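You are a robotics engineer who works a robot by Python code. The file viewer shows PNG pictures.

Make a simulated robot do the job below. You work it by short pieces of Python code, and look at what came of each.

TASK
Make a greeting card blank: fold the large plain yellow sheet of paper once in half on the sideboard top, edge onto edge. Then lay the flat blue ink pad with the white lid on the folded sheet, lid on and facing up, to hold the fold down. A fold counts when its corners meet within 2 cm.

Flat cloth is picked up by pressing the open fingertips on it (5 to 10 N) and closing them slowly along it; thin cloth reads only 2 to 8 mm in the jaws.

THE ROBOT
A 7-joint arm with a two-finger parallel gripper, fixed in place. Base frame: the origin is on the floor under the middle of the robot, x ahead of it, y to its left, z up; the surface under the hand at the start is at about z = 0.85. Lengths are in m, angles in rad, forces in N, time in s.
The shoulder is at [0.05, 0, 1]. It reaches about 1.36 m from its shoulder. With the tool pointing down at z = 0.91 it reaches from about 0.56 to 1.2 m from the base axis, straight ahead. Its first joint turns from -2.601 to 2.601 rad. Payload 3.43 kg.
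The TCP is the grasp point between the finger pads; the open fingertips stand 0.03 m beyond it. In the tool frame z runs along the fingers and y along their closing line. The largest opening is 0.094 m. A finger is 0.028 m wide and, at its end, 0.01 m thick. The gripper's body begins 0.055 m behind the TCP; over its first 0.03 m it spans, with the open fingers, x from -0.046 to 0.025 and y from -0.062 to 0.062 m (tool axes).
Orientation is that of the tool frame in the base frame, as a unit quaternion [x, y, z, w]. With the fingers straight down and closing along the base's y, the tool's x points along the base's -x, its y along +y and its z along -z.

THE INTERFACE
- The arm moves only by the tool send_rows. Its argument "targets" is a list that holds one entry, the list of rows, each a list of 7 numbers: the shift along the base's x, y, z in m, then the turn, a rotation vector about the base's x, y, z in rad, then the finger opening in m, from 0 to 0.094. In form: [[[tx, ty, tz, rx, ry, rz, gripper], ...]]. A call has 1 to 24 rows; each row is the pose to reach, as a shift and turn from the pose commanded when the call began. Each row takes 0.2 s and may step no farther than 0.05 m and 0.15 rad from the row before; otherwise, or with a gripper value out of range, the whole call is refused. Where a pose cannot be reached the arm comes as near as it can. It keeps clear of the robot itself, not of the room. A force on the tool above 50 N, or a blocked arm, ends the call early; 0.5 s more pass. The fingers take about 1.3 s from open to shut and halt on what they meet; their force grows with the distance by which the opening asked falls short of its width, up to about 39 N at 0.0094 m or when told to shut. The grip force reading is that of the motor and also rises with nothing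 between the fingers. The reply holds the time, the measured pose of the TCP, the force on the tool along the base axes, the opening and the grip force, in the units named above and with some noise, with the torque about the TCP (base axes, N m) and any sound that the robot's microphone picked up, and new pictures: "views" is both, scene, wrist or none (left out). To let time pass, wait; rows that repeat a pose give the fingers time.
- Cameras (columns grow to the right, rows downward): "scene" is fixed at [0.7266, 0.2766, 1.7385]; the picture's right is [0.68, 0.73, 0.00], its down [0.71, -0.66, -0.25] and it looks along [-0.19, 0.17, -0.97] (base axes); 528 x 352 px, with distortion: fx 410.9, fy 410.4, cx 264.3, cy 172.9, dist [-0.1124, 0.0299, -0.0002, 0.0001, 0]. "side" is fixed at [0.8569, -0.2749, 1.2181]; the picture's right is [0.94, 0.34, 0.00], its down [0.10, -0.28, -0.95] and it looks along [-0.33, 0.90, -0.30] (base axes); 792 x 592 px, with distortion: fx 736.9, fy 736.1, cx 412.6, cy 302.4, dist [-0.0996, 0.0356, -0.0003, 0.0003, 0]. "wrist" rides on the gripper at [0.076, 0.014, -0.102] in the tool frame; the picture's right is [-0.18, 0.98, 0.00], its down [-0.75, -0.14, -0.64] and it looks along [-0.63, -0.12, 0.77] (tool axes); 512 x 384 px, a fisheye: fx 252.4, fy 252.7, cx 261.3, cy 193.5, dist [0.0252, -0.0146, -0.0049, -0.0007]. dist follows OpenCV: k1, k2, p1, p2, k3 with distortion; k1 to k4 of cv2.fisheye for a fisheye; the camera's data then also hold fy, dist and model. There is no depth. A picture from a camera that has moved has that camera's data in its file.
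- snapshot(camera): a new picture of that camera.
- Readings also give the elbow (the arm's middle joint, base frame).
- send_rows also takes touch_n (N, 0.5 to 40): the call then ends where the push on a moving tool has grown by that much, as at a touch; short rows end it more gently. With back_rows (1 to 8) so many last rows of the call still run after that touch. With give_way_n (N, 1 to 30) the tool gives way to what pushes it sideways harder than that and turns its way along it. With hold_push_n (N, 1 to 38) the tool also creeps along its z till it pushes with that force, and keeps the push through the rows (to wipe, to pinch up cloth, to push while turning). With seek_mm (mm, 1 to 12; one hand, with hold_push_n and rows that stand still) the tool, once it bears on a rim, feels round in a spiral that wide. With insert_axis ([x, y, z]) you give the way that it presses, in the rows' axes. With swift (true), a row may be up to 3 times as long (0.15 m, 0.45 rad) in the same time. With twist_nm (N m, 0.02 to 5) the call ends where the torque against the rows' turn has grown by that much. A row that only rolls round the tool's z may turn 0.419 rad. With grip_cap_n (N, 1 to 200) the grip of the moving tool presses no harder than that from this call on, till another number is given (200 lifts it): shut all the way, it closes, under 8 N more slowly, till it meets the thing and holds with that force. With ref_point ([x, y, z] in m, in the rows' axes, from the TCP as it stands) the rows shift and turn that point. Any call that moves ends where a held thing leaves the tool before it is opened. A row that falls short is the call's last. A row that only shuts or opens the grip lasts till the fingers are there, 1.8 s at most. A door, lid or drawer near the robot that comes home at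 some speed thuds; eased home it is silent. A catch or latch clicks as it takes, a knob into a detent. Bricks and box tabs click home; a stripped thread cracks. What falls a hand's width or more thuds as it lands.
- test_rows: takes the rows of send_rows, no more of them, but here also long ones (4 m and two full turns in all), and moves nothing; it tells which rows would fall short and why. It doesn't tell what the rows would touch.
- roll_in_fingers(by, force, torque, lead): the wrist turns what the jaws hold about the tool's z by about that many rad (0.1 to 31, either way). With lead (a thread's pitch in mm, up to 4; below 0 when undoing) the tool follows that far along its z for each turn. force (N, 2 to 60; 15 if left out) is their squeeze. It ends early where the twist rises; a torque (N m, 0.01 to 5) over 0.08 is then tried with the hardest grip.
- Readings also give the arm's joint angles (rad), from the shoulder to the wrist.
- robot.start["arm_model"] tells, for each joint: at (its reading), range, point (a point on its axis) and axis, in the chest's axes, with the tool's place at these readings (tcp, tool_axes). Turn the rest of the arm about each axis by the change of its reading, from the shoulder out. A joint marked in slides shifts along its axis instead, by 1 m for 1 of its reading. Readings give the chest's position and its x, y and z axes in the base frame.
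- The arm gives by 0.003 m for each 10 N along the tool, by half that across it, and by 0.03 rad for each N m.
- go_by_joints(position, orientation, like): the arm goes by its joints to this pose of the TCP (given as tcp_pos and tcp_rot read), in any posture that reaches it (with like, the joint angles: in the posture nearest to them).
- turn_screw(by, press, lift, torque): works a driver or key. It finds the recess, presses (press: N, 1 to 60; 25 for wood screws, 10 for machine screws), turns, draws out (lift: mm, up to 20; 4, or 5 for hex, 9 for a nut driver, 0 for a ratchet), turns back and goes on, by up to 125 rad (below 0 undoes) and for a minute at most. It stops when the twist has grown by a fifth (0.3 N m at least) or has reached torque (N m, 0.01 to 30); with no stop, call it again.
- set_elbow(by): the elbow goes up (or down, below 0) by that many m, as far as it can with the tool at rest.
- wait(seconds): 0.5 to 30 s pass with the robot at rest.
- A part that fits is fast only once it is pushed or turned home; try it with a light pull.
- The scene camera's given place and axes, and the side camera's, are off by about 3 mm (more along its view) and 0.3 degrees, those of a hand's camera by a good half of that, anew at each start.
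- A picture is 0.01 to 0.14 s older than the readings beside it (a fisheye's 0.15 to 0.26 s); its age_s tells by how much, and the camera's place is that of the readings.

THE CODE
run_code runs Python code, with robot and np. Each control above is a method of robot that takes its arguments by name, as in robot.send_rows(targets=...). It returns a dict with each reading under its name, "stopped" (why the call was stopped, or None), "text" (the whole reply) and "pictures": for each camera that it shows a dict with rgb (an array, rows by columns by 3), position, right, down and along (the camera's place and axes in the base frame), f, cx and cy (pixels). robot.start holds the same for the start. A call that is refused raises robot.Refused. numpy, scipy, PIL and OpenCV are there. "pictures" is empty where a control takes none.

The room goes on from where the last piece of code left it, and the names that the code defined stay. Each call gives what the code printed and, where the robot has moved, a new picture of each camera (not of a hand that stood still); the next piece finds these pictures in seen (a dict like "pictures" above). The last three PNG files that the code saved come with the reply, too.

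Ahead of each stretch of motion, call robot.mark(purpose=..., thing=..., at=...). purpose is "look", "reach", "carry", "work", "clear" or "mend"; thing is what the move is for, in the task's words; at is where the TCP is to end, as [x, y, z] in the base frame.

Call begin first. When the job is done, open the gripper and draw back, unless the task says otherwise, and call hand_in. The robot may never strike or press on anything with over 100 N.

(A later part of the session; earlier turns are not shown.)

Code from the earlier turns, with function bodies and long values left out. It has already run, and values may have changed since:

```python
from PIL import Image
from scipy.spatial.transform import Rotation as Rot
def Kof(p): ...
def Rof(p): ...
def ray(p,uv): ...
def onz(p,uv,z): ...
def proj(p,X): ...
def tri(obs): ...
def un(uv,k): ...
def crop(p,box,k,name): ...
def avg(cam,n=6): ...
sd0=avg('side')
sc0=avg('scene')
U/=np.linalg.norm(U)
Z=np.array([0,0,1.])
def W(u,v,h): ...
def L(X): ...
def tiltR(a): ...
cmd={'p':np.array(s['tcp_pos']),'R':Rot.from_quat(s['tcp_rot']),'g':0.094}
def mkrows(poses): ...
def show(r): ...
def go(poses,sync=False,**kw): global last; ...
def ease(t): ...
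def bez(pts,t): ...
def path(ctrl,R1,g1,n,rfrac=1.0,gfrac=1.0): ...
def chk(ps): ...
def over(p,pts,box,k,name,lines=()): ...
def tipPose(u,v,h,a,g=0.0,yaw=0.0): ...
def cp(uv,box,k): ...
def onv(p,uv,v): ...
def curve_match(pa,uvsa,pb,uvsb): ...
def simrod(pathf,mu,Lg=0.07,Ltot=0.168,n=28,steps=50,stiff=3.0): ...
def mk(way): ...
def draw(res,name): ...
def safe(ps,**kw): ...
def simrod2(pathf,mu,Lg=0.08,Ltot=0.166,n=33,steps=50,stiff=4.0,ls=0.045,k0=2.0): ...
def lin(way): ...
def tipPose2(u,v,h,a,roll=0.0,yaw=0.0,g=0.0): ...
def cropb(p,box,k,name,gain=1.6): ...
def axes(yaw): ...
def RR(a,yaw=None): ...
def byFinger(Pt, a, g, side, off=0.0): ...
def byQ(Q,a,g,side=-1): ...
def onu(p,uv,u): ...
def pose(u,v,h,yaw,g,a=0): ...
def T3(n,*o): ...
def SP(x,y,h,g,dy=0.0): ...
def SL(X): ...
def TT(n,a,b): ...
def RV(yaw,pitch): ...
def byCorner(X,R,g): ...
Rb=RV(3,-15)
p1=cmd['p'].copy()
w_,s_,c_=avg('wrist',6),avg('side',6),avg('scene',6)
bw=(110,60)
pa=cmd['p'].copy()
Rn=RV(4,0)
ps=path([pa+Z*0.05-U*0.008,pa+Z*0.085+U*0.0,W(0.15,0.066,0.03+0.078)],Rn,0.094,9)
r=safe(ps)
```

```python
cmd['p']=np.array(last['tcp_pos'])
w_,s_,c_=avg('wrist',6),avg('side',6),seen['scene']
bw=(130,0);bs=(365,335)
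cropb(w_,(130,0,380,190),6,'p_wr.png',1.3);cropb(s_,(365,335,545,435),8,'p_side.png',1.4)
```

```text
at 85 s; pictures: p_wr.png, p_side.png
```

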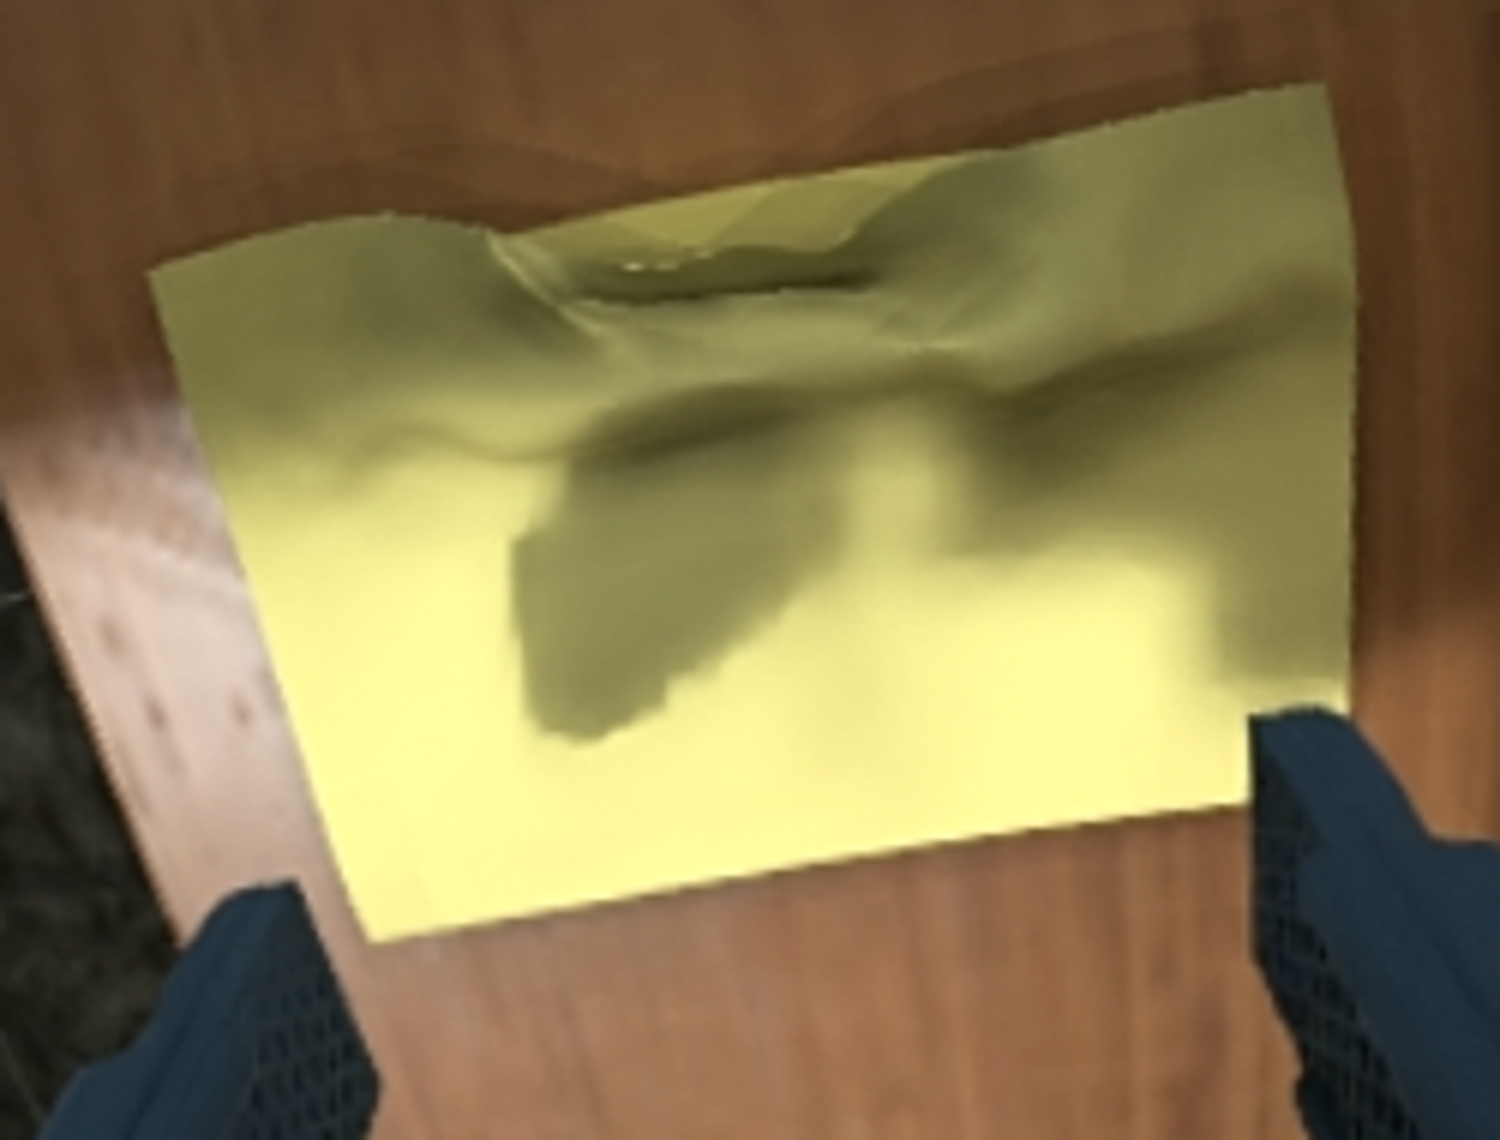

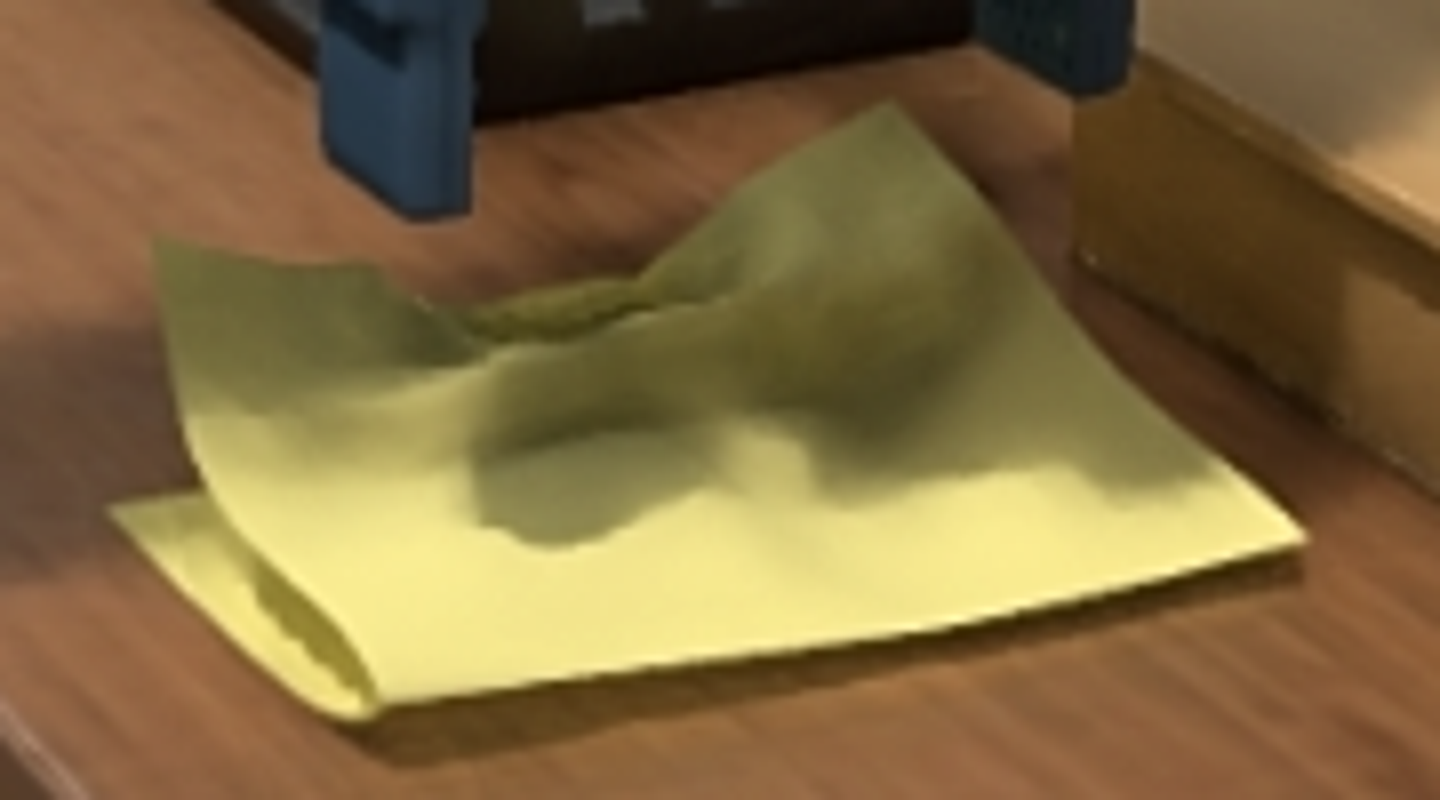

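```python
Ap=TT('A',(150,235),(146,271));Bp=TT('B',(893,97),(1325,82));K1=TT('K1',(385,706),(370,945))
K2=T3('K2',(s_,cp((1310,541),bs,8)),(c_,(335.0,208)))
print('D',L(onz(s_,cp((105,510),bs,8),.8515)),'low edge',L(onz(w_,cp((520,232),bw,6),.8515)),L(onz(w_,cp((960,155),bw,6),.8515)))
print('AB',np.linalg.norm(Ap-Bp),'AK',np.linalg.norm(Ap-K1),'BK',np.linalg.norm(Bp-K2))
print('edge');E=curve_match(s_,[cp(x,bs,8) for x in[(270,262),(375,265),(450,312),(540,292),(640,278),(740,185),(810,142)]],w_,[cp(x,bw,6) for x in[(146,271),(270,230),(390,213),(490,230),(560,270),(640,268),(730,250),(840,245),(900,195),(980,158),(1150,115),(1325,82)]])
print('left side');E=curve_match(s_,[cp(x,bs,8) for x in[(165,330),(185,430),(225,510),(290,580),(345,635)]],w_,[cp(x,bw,6) for x in[(146,271),(180,380),(235,540),(300,740),(370,945)]])
```

```text
A [0.0794 0.0048 0.0397] [0.0014, 0.0014]
B [0.0742 0.1307 0.041 ] [0.0007, 0.0007]
K1 [ 0.1849 -0.0012  0.0124] [0.002, 0.002]
K2 [0.1804 0.1456 0.0082] [0.0001, 0.0001]
D [ 0.0912 -0.0057  0.0015] low edge [0.0862 0.0384 0.0015] [0.0831 0.0949 0.0015]
AB 0.12604476471436993 AK 0.10917158682829298 BK 0.11211856590323925
edge
[0.079  0.0254 0.0315] [0.0001, 0.0001]
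[0.0838 0.0403 0.0306] [0.0, 0.0]
[0.0907 0.0496 0.0242] [0.0, 0.0]
[0.0908 0.0642 0.0252] [0.0, 0.0]
[0.0894 0.0814 0.0242] [0.0, 0.0]
[0.0804 0.1023 0.033 ] [0.0001, 0.0001]
[0.0773 0.1155 0.037 ] [0.0001, 0.0001]
left side
[0.0986 0.0014 0.0321] [0.0, 0.0]
[ 0.114  -0.0013  0.0231] [0.0, 0.0]
[ 0.1328 -0.0022  0.0187] [0.0, 0.0]
[ 0.1564 -0.0016  0.0181] [0.0, 0.0]
[ 0.1752 -0.001   0.0182] [0.0, 0.0]
at 85 s; pictures: none, as the robot has not moved
```

```python
Rn=RV(2.5,0);tg=W(0.181,0.018,0.03+0.007)
ps=path([W(0.181,0.022,0.03+0.07),W(0.182,0.018,0.03+0.04),tg],Rn,0.008,11,gfrac=.6)
gs=[0.08,0.066,0.052,0.038,0.024,0.014,0.008,0.008,0.008,0.008,0.008];ps=[(p,R,g) for (p,R,_),g in zip(ps,gs)]
robot.mark(purpose='work',thing='large plain yellow sheet of paper',at=list(map(float,tg-Z*.005)))
r=safe(ps)
if r and not r['stopped']:
    r=go([(tg,Rn,0.008)]*7,hold_push_n=14,sync=True)
```

```text
max step 0.012332151518878467 0.003560156964060331
t 87.9 stop None tcp [0.6263, 0.4071, 0.8881] tipL [0.1819 0.019  0.0081] F [0.5, -0.2, 1.0] T [-0.04, 0.01, 0.0] w 0.0071 gf 0.0 q [-0.616, 1.695, 0.105, 0.105, 0.0, -1.693, 1.405]
t 89.5 stop None tcp [0.6251, 0.4059, 0.8801] tipL [0.1819 0.0174 0.0001] F [0.3, -0.8, 13.5] T [0.03, 0.15, 0.0] w 0.0072 gf 0.0 q [-0.614, 1.684, 0.105, 0.105, 0.003, -1.682, 1.403]
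at 90 s; pictures: scene, wrist, side
```

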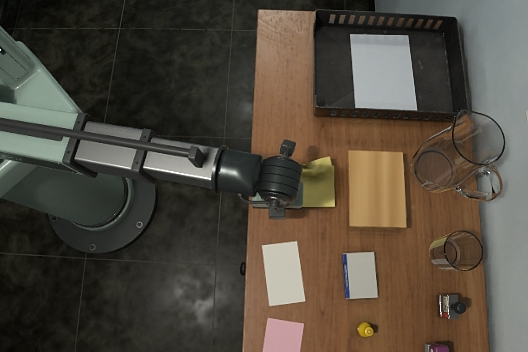

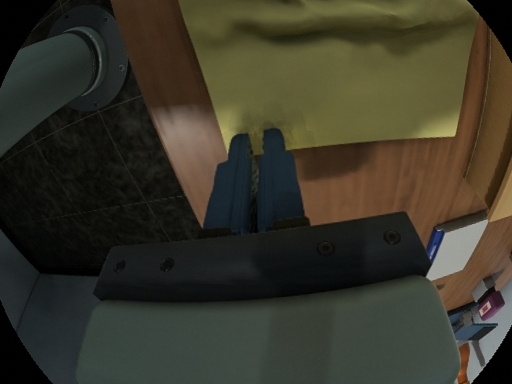

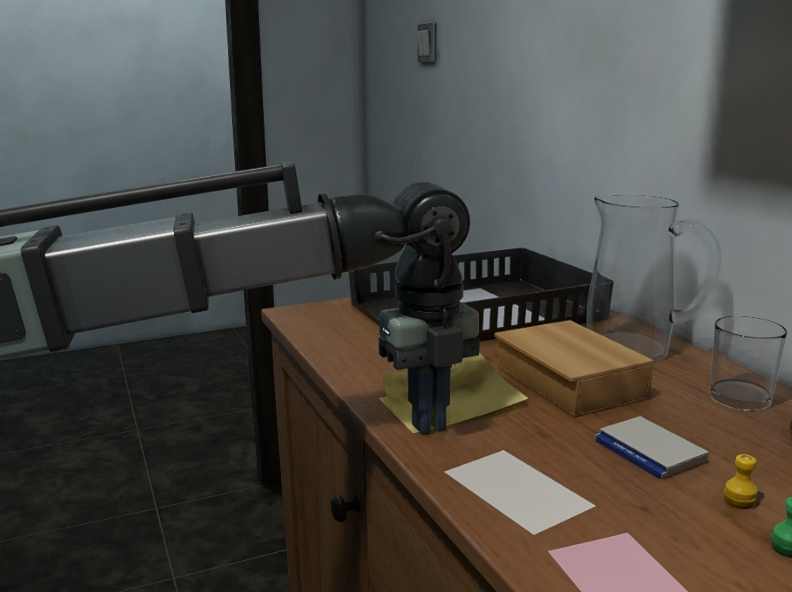

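```python
b1=(570,390);b2=(320,235)
q=[T3(n,(sd0,cp(a,b1,8)),(sc0,cp(b,b2,10))) for n,a,b in[('lid FL',(245,312),(268,183)),('lid BL',(565,207),(540,168)),('lid BR',(1110,492),(582,628)),('lid FR',(775,622),(298,636)),('blue FL',(200,360),(222,185)),('blue FR',(727,668),(258,640))]]
ql=L(np.array(q));e=(ql[2]-ql[1])+(ql[3]-ql[0]);pyaw=np.degrees(np.arctan2(e[1],e[0]));pc=(ql[1]+ql[2]+ql[4]+ql[5])/4
print('yaw',pyaw,'centre',pc,'len',np.linalg.norm(e)/2,'width',np.linalg.norm((ql[1]+ql[2]-ql[4]-ql[5])[:2])/2)
Rp=RV(pyaw,0);pa=cmd['p'].copy();tg=W(pc[0],pc[1],0.03+0.04)
ps=path([pa+Z*0.07,W(0.27,0.06,0.03+0.09),W(pc[0],pc[1]-0.02,0.03+0.09),tg+Z*0.004],Rp,0.094,14)
gs=[0.008,0.008,0.02,0.034,0.048,0.062,0.076,0.088]+[0.094]*6;ps=[(p,R,g) for (p,R,_),g in zip(ps,gs)]
print(np.array([L(p[0]-Z*.03) for p in ps]))
robot.mark(purpose='reach',thing='flat blue ink pad with the white lid',at=list(map(float,W(pc[0],pc[1],0.032))))
r=safe(ps)
```

```text
lid FL [0.276  0.1746 0.0137] [0.0012, 0.0012]
lid BL [0.2684 0.2325 0.0144] [0.0014, 0.0014]
lid BR [0.3621 0.2436 0.0153] [0.0002, 0.0002]
lid FR [0.3685 0.1851 0.0139] [0.0007, 0.0007]
blue FL [0.2772 0.1663 0.009 ] [0.0018, 0.0018]
blue FR [0.3699 0.1774 0.0103] [0.0005, 0.0005]
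yaw 6.600357810585194 centre [0.3194 0.205  0.0122] len 0.0936603489795593 width 0.06672646675703911
[[0.182  0.0173 0.0041]
 [0.1835 0.018  0.0147]
 [0.1885 0.021  0.0292]
 [0.1989 0.0282 0.0446]
 [0.2151 0.0413 0.0588]
 [0.2357 0.0612 0.0698]
 [0.2579 0.0869 0.0765]
 [0.2789 0.1161 0.0787]
 [0.2961 0.145  0.0764]
 [0.3083 0.1698 0.0704]
 [0.3154 0.1879 0.062 ]
 [0.3185 0.1987 0.0534]
 [0.3194 0.2037 0.0466]
 [0.3194 0.205  0.044 ]]
max step 0.03600619076575893 0.007615490283140165
t 92.6 stop None tcp [0.8561, 0.4298, 0.9184] tipL [0.3189 0.2047 0.0384] F [0.1, -0.2, 0.8] T [0.01, -0.01, -0.01] w 0.0935 gf 0.1 q [-0.492, 1.7, 0.211, 0.211, -0.005, -1.703, 1.215]
at 93 s; pictures: scene, wrist, side
```

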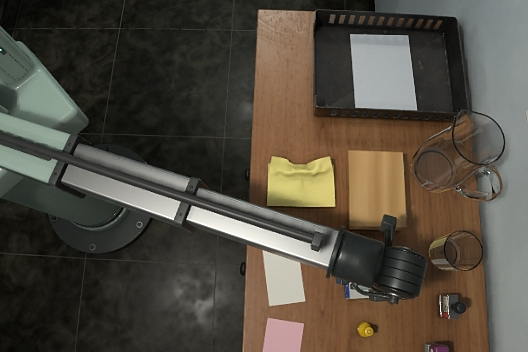

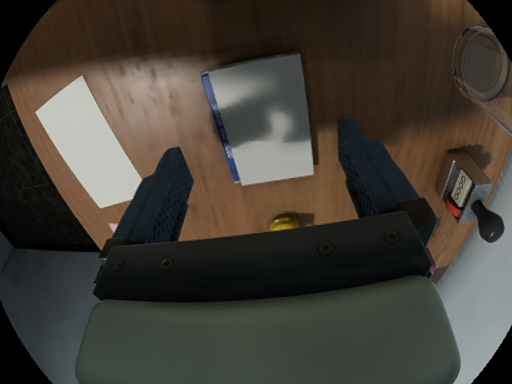

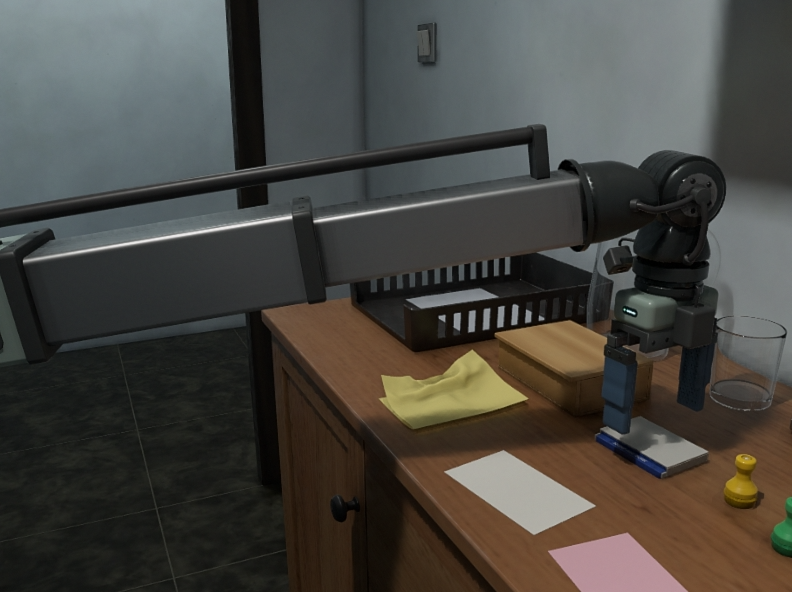

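```python
cmd['p']=np.array(last['tcp_pos'])
w_,s_,c_=avg('wrist',4),avg('side',6),avg('scene',6)
for x,h in[((201.5,74),.009),((234,181),.009),((300.5,55),.013),((313.5,175),.013)]: print(L(onz(w_,x,.85+h)))
bs=(365,335);bc=(255,140)
cropb(s_,(365,335,545,435),8,'p_side.png',1.4);crop(c_,(255,140,350,215),14,'p_sc.png');cropb(w_,(180,40,340,200),6,'p_wr.png',1.3)
```

```text
[0.275  0.1714 0.009 ]
[0.3634 0.1814 0.009 ]
[0.2671 0.2344 0.013 ]
[0.3587 0.2451 0.013 ]
at 93 s; pictures: p_side.png, p_sc.png, p_wr.png
```

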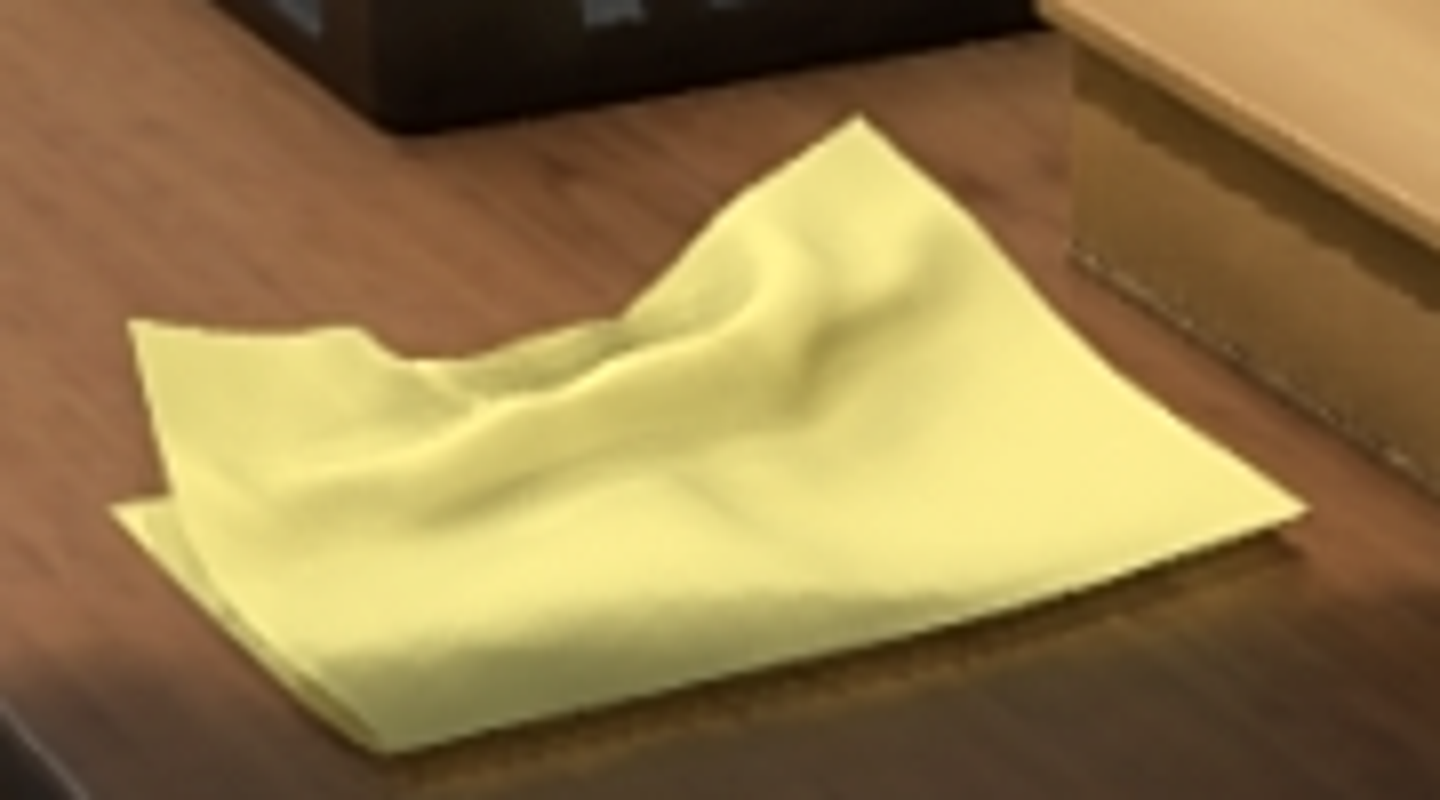

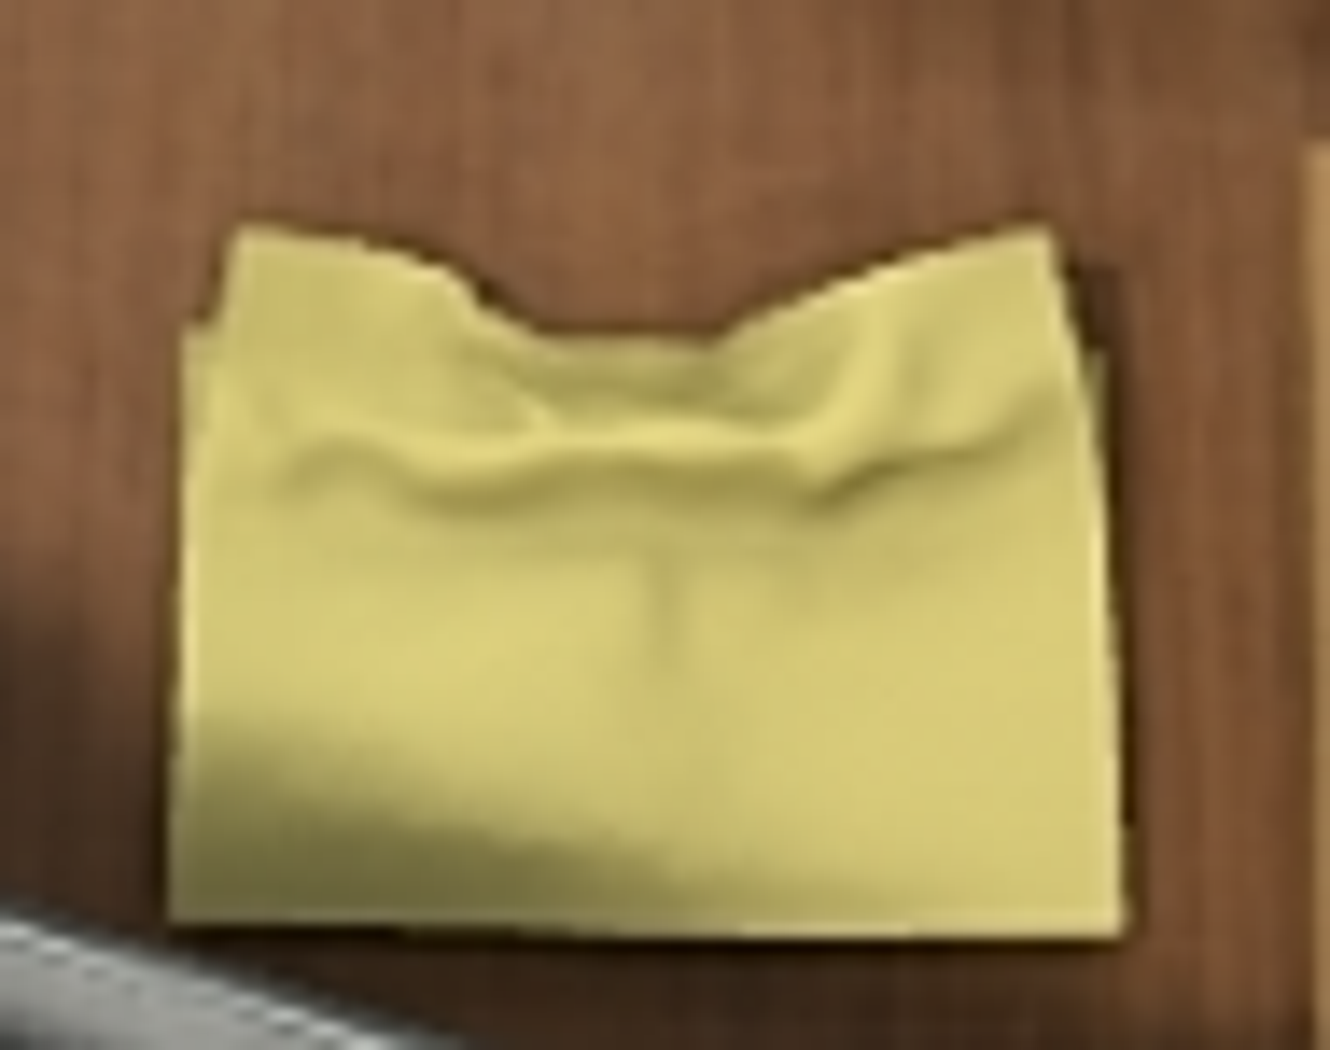

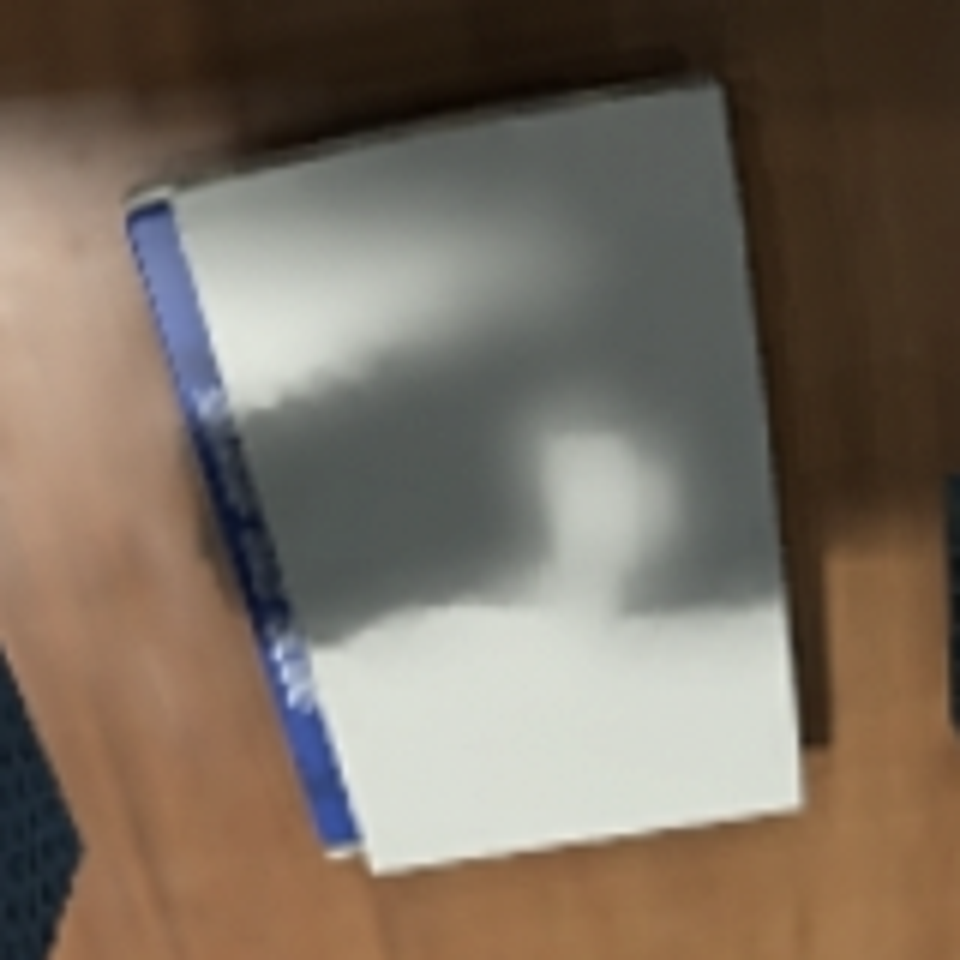

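```python
def TS(n,a,b): return T3(n,(s_,cp(a,bs,8)),(c_,cp(b,bc,14)))
Ap=TS('A',(127,318),(238,225));Bp=TS('B',(860,112),(1050,228));Dp=TS('D',(106,510),(185,325));K1=TS('K1',(385,755),(168,922));K2=TS('K2',(1313,510),(1128,938));TS('mid',(560,335),(650,338))
print('C',L(onz(c_,cp((1103,350),bc,14),.8515)))
tg=W(0.318,0.206,0.03+0.0025)
ps=path([tg+Z*0.015,tg],Rp,0.094,5);ps=[(p,R,g) for (p,R,_),g in zip(ps,[0.094,0.09,0.086,0.082,0.082])]
robot.mark(purpose='reach',thing='flat blue ink pad with the white lid',at=list(map(float,tg)))
r=safe(ps)
if r and not r['stopped']:
    r=go([(tg,Rp,0.0)],grip_cap_n=15)
```

```text
A [ 0.0808 -0.0002  0.0275] [0.002, 0.002]
B [0.0734 0.1246 0.0394] [0.0014, 0.0014]
D [ 0.0904 -0.0074  0.0017] [0.0021, 0.0021]
K1 [ 0.1881 -0.002   0.0067] [0.0015, 0.0015]
K2 [0.1784 0.1459 0.0122] [0.0011, 0.0011]
mid [0.0906 0.0658 0.018 ] [0.0018, 0.0018]
C [0.0803 0.1381 0.0015]
max step 0.010634865545559376 0.0
t 94.0 stop None tcp [0.8578, 0.4327, 0.8835] tipL [0.3178 0.2079 0.0035] F [-0.2, 0.8, 0.4] T [-0.02, 0.02, 0.04] w 0.0823 gf 0.0 q [-0.492, 1.663, 0.209, 0.209, 0.0, -1.667, 1.216]
t 99.1 stop None tcp [0.8578, 0.4327, 0.8835] tipL [0.3178 0.2079 0.0035] F [0.7, -1.5, 0.2] T [0.02, 0.01, 0.02] w 0.0647 gf 14.6 q [-0.492, 1.663, 0.209, 0.209, 0.0, -1.667, 1.216]
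at 99 s; pictures: scene, wrist, side
```

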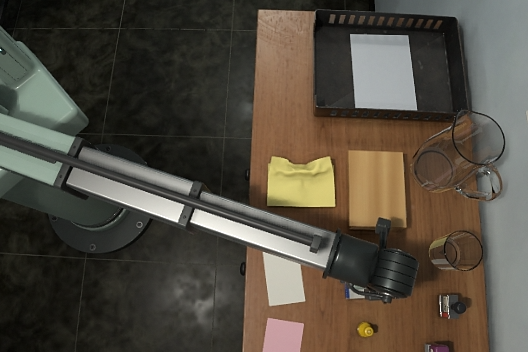

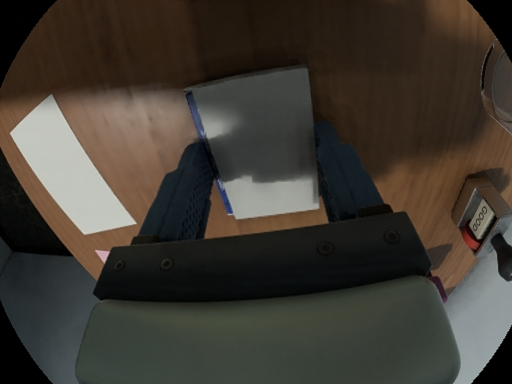

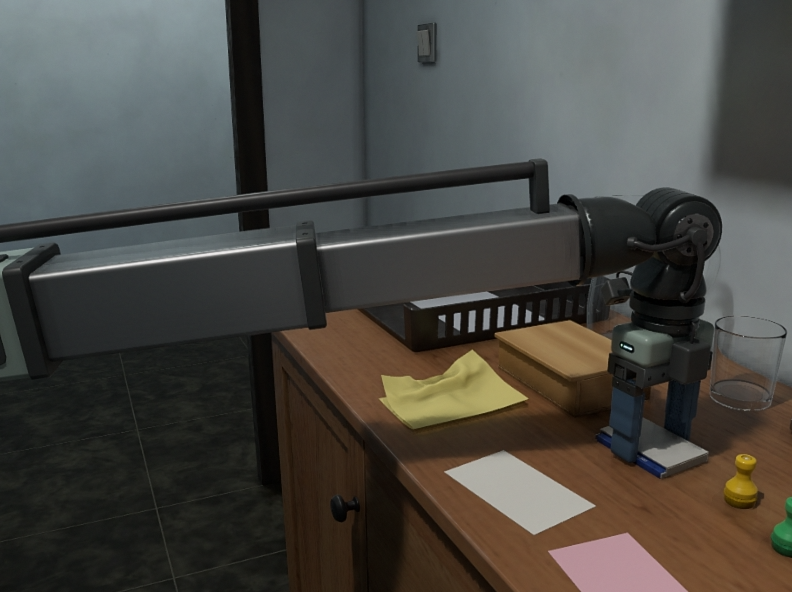

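```python
YS=3.8;Us,Vs=axes(YS);Km=(K1+K2)/2;Km[2]=.85
Rq=RR(0,YS);place=Km-Us*0.071+Vs*0.001;print(L(place))
pa=cmd['p'].copy();rv=(Rq*cmd['R'].inv()).as_rotvec();ps=[];N=18
ctrl=[pa,pa+Z*0.085,W(0.31,0.13,0.03+0.10),W(0.16,0.065,0.03+0.10),place+Z*(0.03+0.10),place+Z*(0.03+0.052)]
for i in range(1,N+1):
    t=i/N;k=np.clip((i-3)/13,0,1);k=.6*k+.4*ease(k)
    ps.append((bez(ctrl,ease(t)),Rot.from_rotvec(rv*k)*cmd['R'],0.0))
print(np.array([L(p[0]-Z*.03) for p in ps]))
robot.mark(purpose='carry',thing='flat blue ink pad with the white lid',at=list(map(float,place+Z*0.036)))
r=safe(ps)
```

```text
[0.1123 0.0682 0.    ]
[[0.318  0.2059 0.0062]
 [0.3179 0.2051 0.0162]
 [0.3171 0.2022 0.0302]
 [0.3145 0.1956 0.0457]
 [0.3084 0.1846 0.0606]
 [0.297  0.1693 0.0733]
 [0.2793 0.1509 0.0831]
 [0.2556 0.1312 0.0898]
 [0.2276 0.1124 0.0935]
 [0.1982 0.0962 0.0944]
 [0.1708 0.0839 0.0929]
 [0.1479 0.0757 0.089 ]
 [0.1312 0.0711 0.083 ]
 [0.1207 0.069  0.0755]
 [0.1151 0.0683 0.0673]
 [0.1129 0.0682 0.0597]
 [0.1124 0.0682 0.0541]
 [0.1123 0.0682 0.052 ]]
max step 0.033951521119079286 0.14034645734931342
t 103.3 stop None tcp [0.6164, 0.4925, 0.9329] tipL [0.1117 0.0688 0.0529] F [-0.6, 0.6, -0.3] T [0.01, 0.02, -0.01] w 0.0647 gf 14.6 q [-0.714, 1.745, 0.131, 0.131, 0.002, -1.745, -0.082]
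at 103 s; pictures: scene, wrist, side
```

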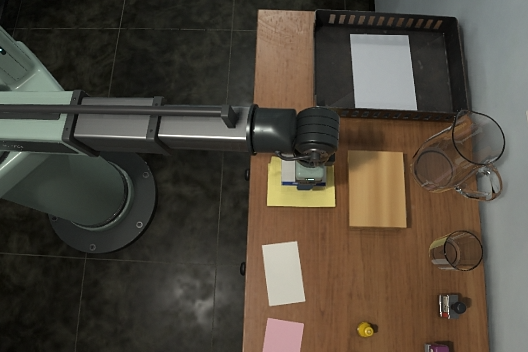

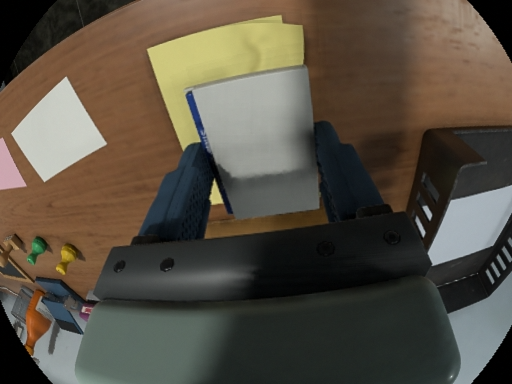

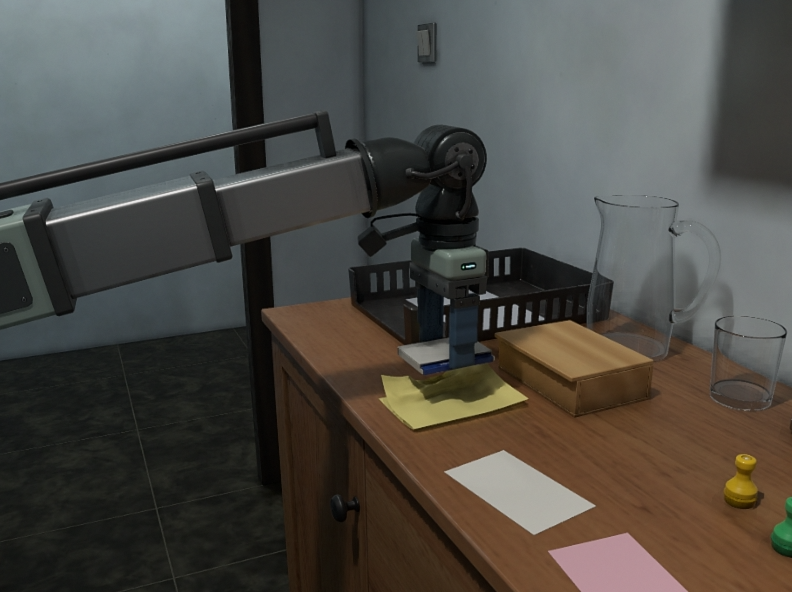

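```python
robot.mark(purpose='carry',thing='flat blue ink pad with the white lid',at=list(map(float,place+Z*0.036)))
r=go([(place+Z*(0.03+h),Rq,0.0) for h in (0.045,0.036,0.028,0.021,0.015,0.011,0.008,0.005,0.003,0.001)],touch_n=6,sync=True)
print(r['text'])
```

```text
t 106.5 stop stopped in row 10: the force on the tool changed by as much as was asked; the commanded pose now lies on the row's line, as far along as the tool got tcp [0.6176, 0.4929, 0.8864] tipL [0.1123 0.0699 0.0064] F [-0.3, 1.0, 1.3] T [0.02, 0.0, -0.03] w 0.0647 gf 14.5 q [-0.714, 1.686, 0.127, 0.127, 0.002, -1.684, -0.082]
time_s: 106.5
tcp_pos: [0.6176, 0.4929, 0.8864]
tcp_rot: [-0.388, 0.922, 0.0, 0.0]
contact_force: [-0.3, 1.0, 1.3]
torque: [0.02, 0.0, -0.03]
width: 0.0647
grip_force: 14.5
joint angles: [-0.714, 1.686, 0.127, 0.127, 0.002, -1.684, -0.082]
elbow: [0.5405, 0.4262, 1.0762]
joints allow a turn about the tool's z of: [2.967, -2.793]
chest position: [-0.001, 0.0005, 0.9989]
chest axes: [[1.0, 0.0, 0.0], [0.0, 1.0, 0.0], [0.0, 0.0, 1.0]]
stopped in row 10: the force on the tool changed by as much as was asked; the commanded pose now lies on the row's line, as far along as the tool got
at 107 s; pictures: scene, wrist, side
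```

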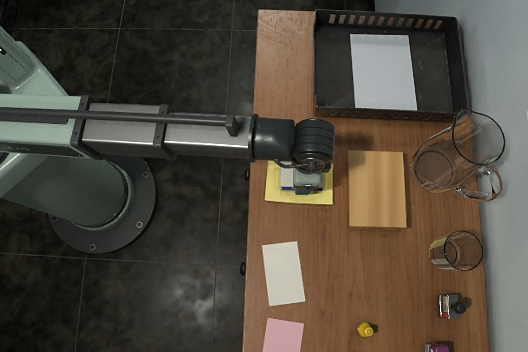

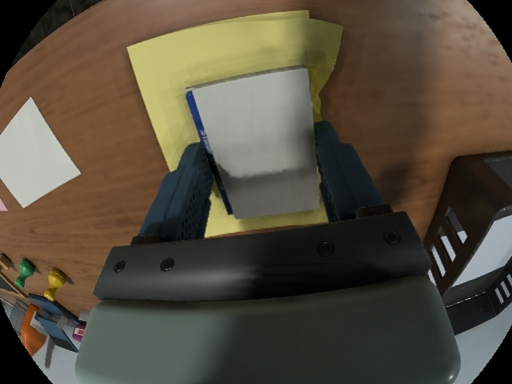

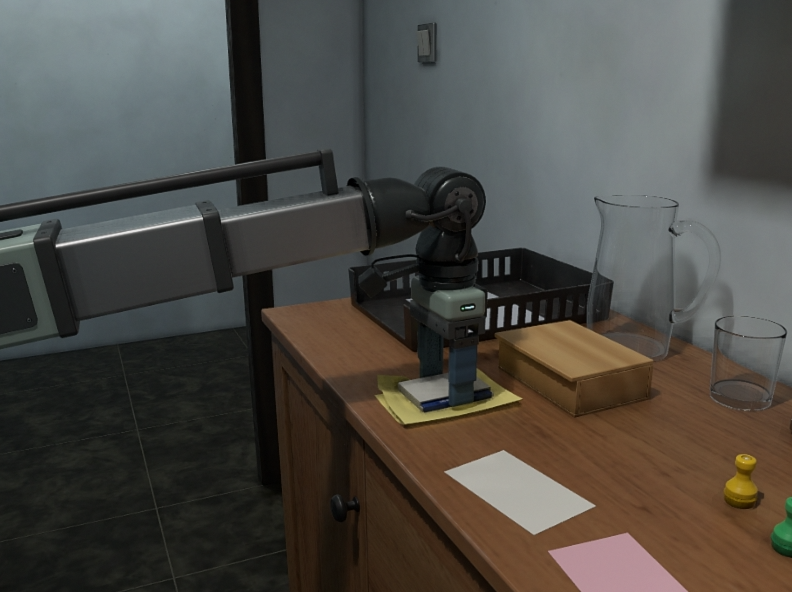

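```python
w_,s_,c_=avg('wrist',6),avg('side',6),avg('scene',6)
bw=(110,0);bs=(365,350)
cropb(w_,(110,0,370,240),6,'p_wr.png',1.2);cropb(s_,(365,350,545,440),8,'p_side.png',1.4)
```

```text
at 111 s; pictures: p_wr.png, p_side.png
```

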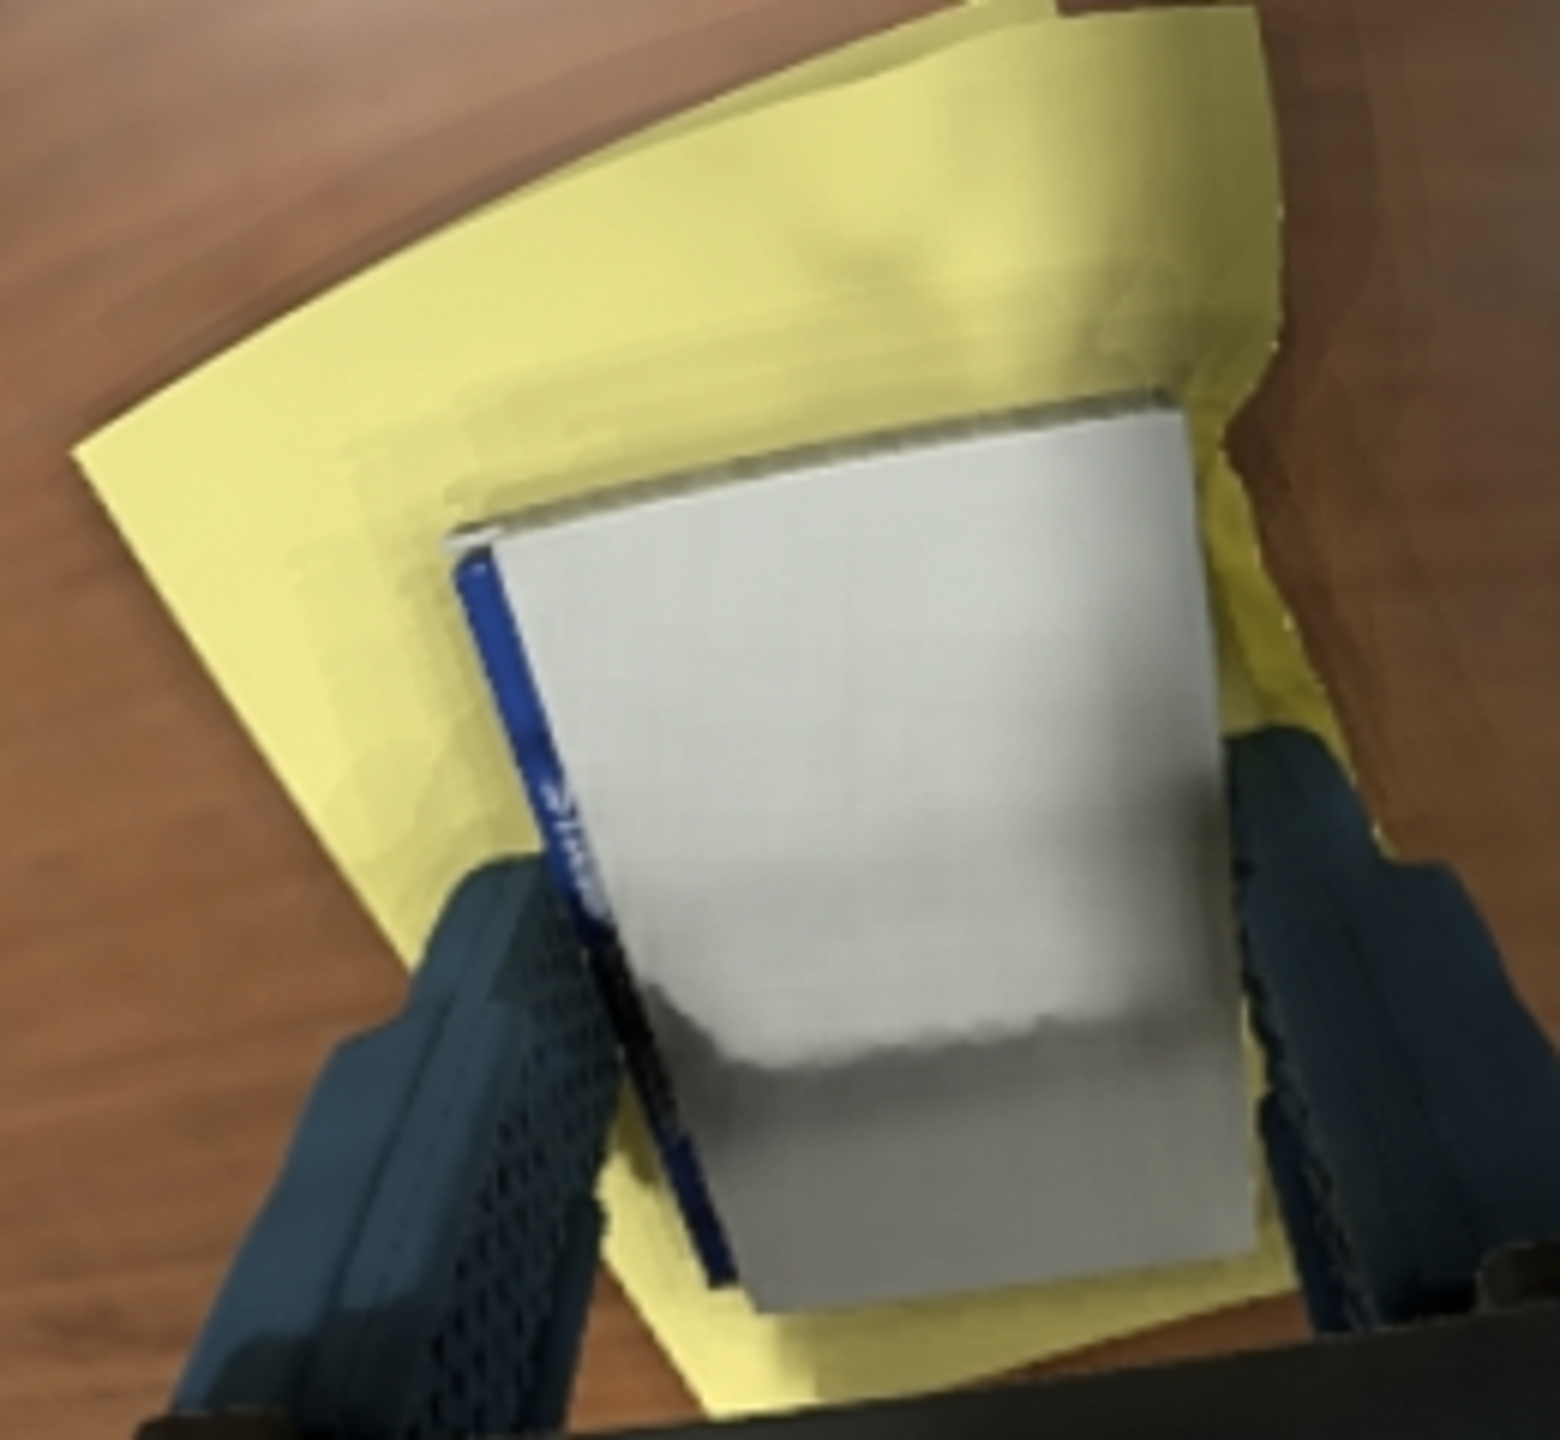

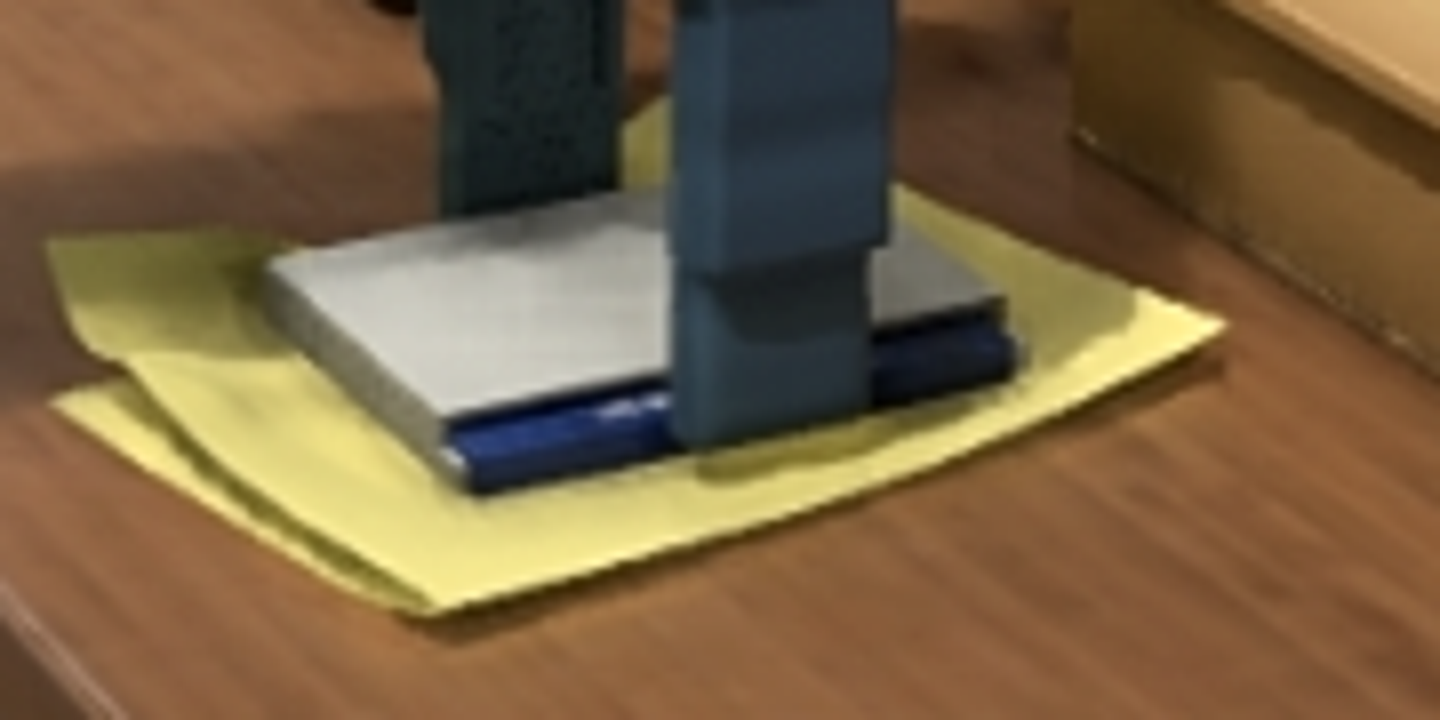

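```python
print(cmd, last['tcp_pos'], L(np.array(last['tcp_pos'])))
s_=avg('side',6); c_=avg('scene',6); w_=avg('wrist',6)
Image.fromarray(np.clip(s_['rgb'],0,255).astype(np.uint8)).save('s_full.png')
Image.fromarray(np.clip(c_['rgb'],0,255).astype(np.uint8)).resize((1056,704)).save('c_full.png')
Image.fromarray(np.clip(w_['rgb'],0,255).astype(np.uint8)).resize((1024,768)).save('w_full.png')
```

```text
{'p': array([0.6176, 0.4929, 0.8864]), 'R': Rotation.from_matrix(array([[-0.6968, -0.7172,  0.    ],
                            [-0.7172,  0.6968,  0.    ],
                            [-0.    ,  0.    , -1.    ]])), 'g': 0.0} [0.6176, 0.4929, 0.8864] [0.1123 0.0699 0.0364]
at 115 s; pictures: s_full.png, c_full.png, w_full.png
```

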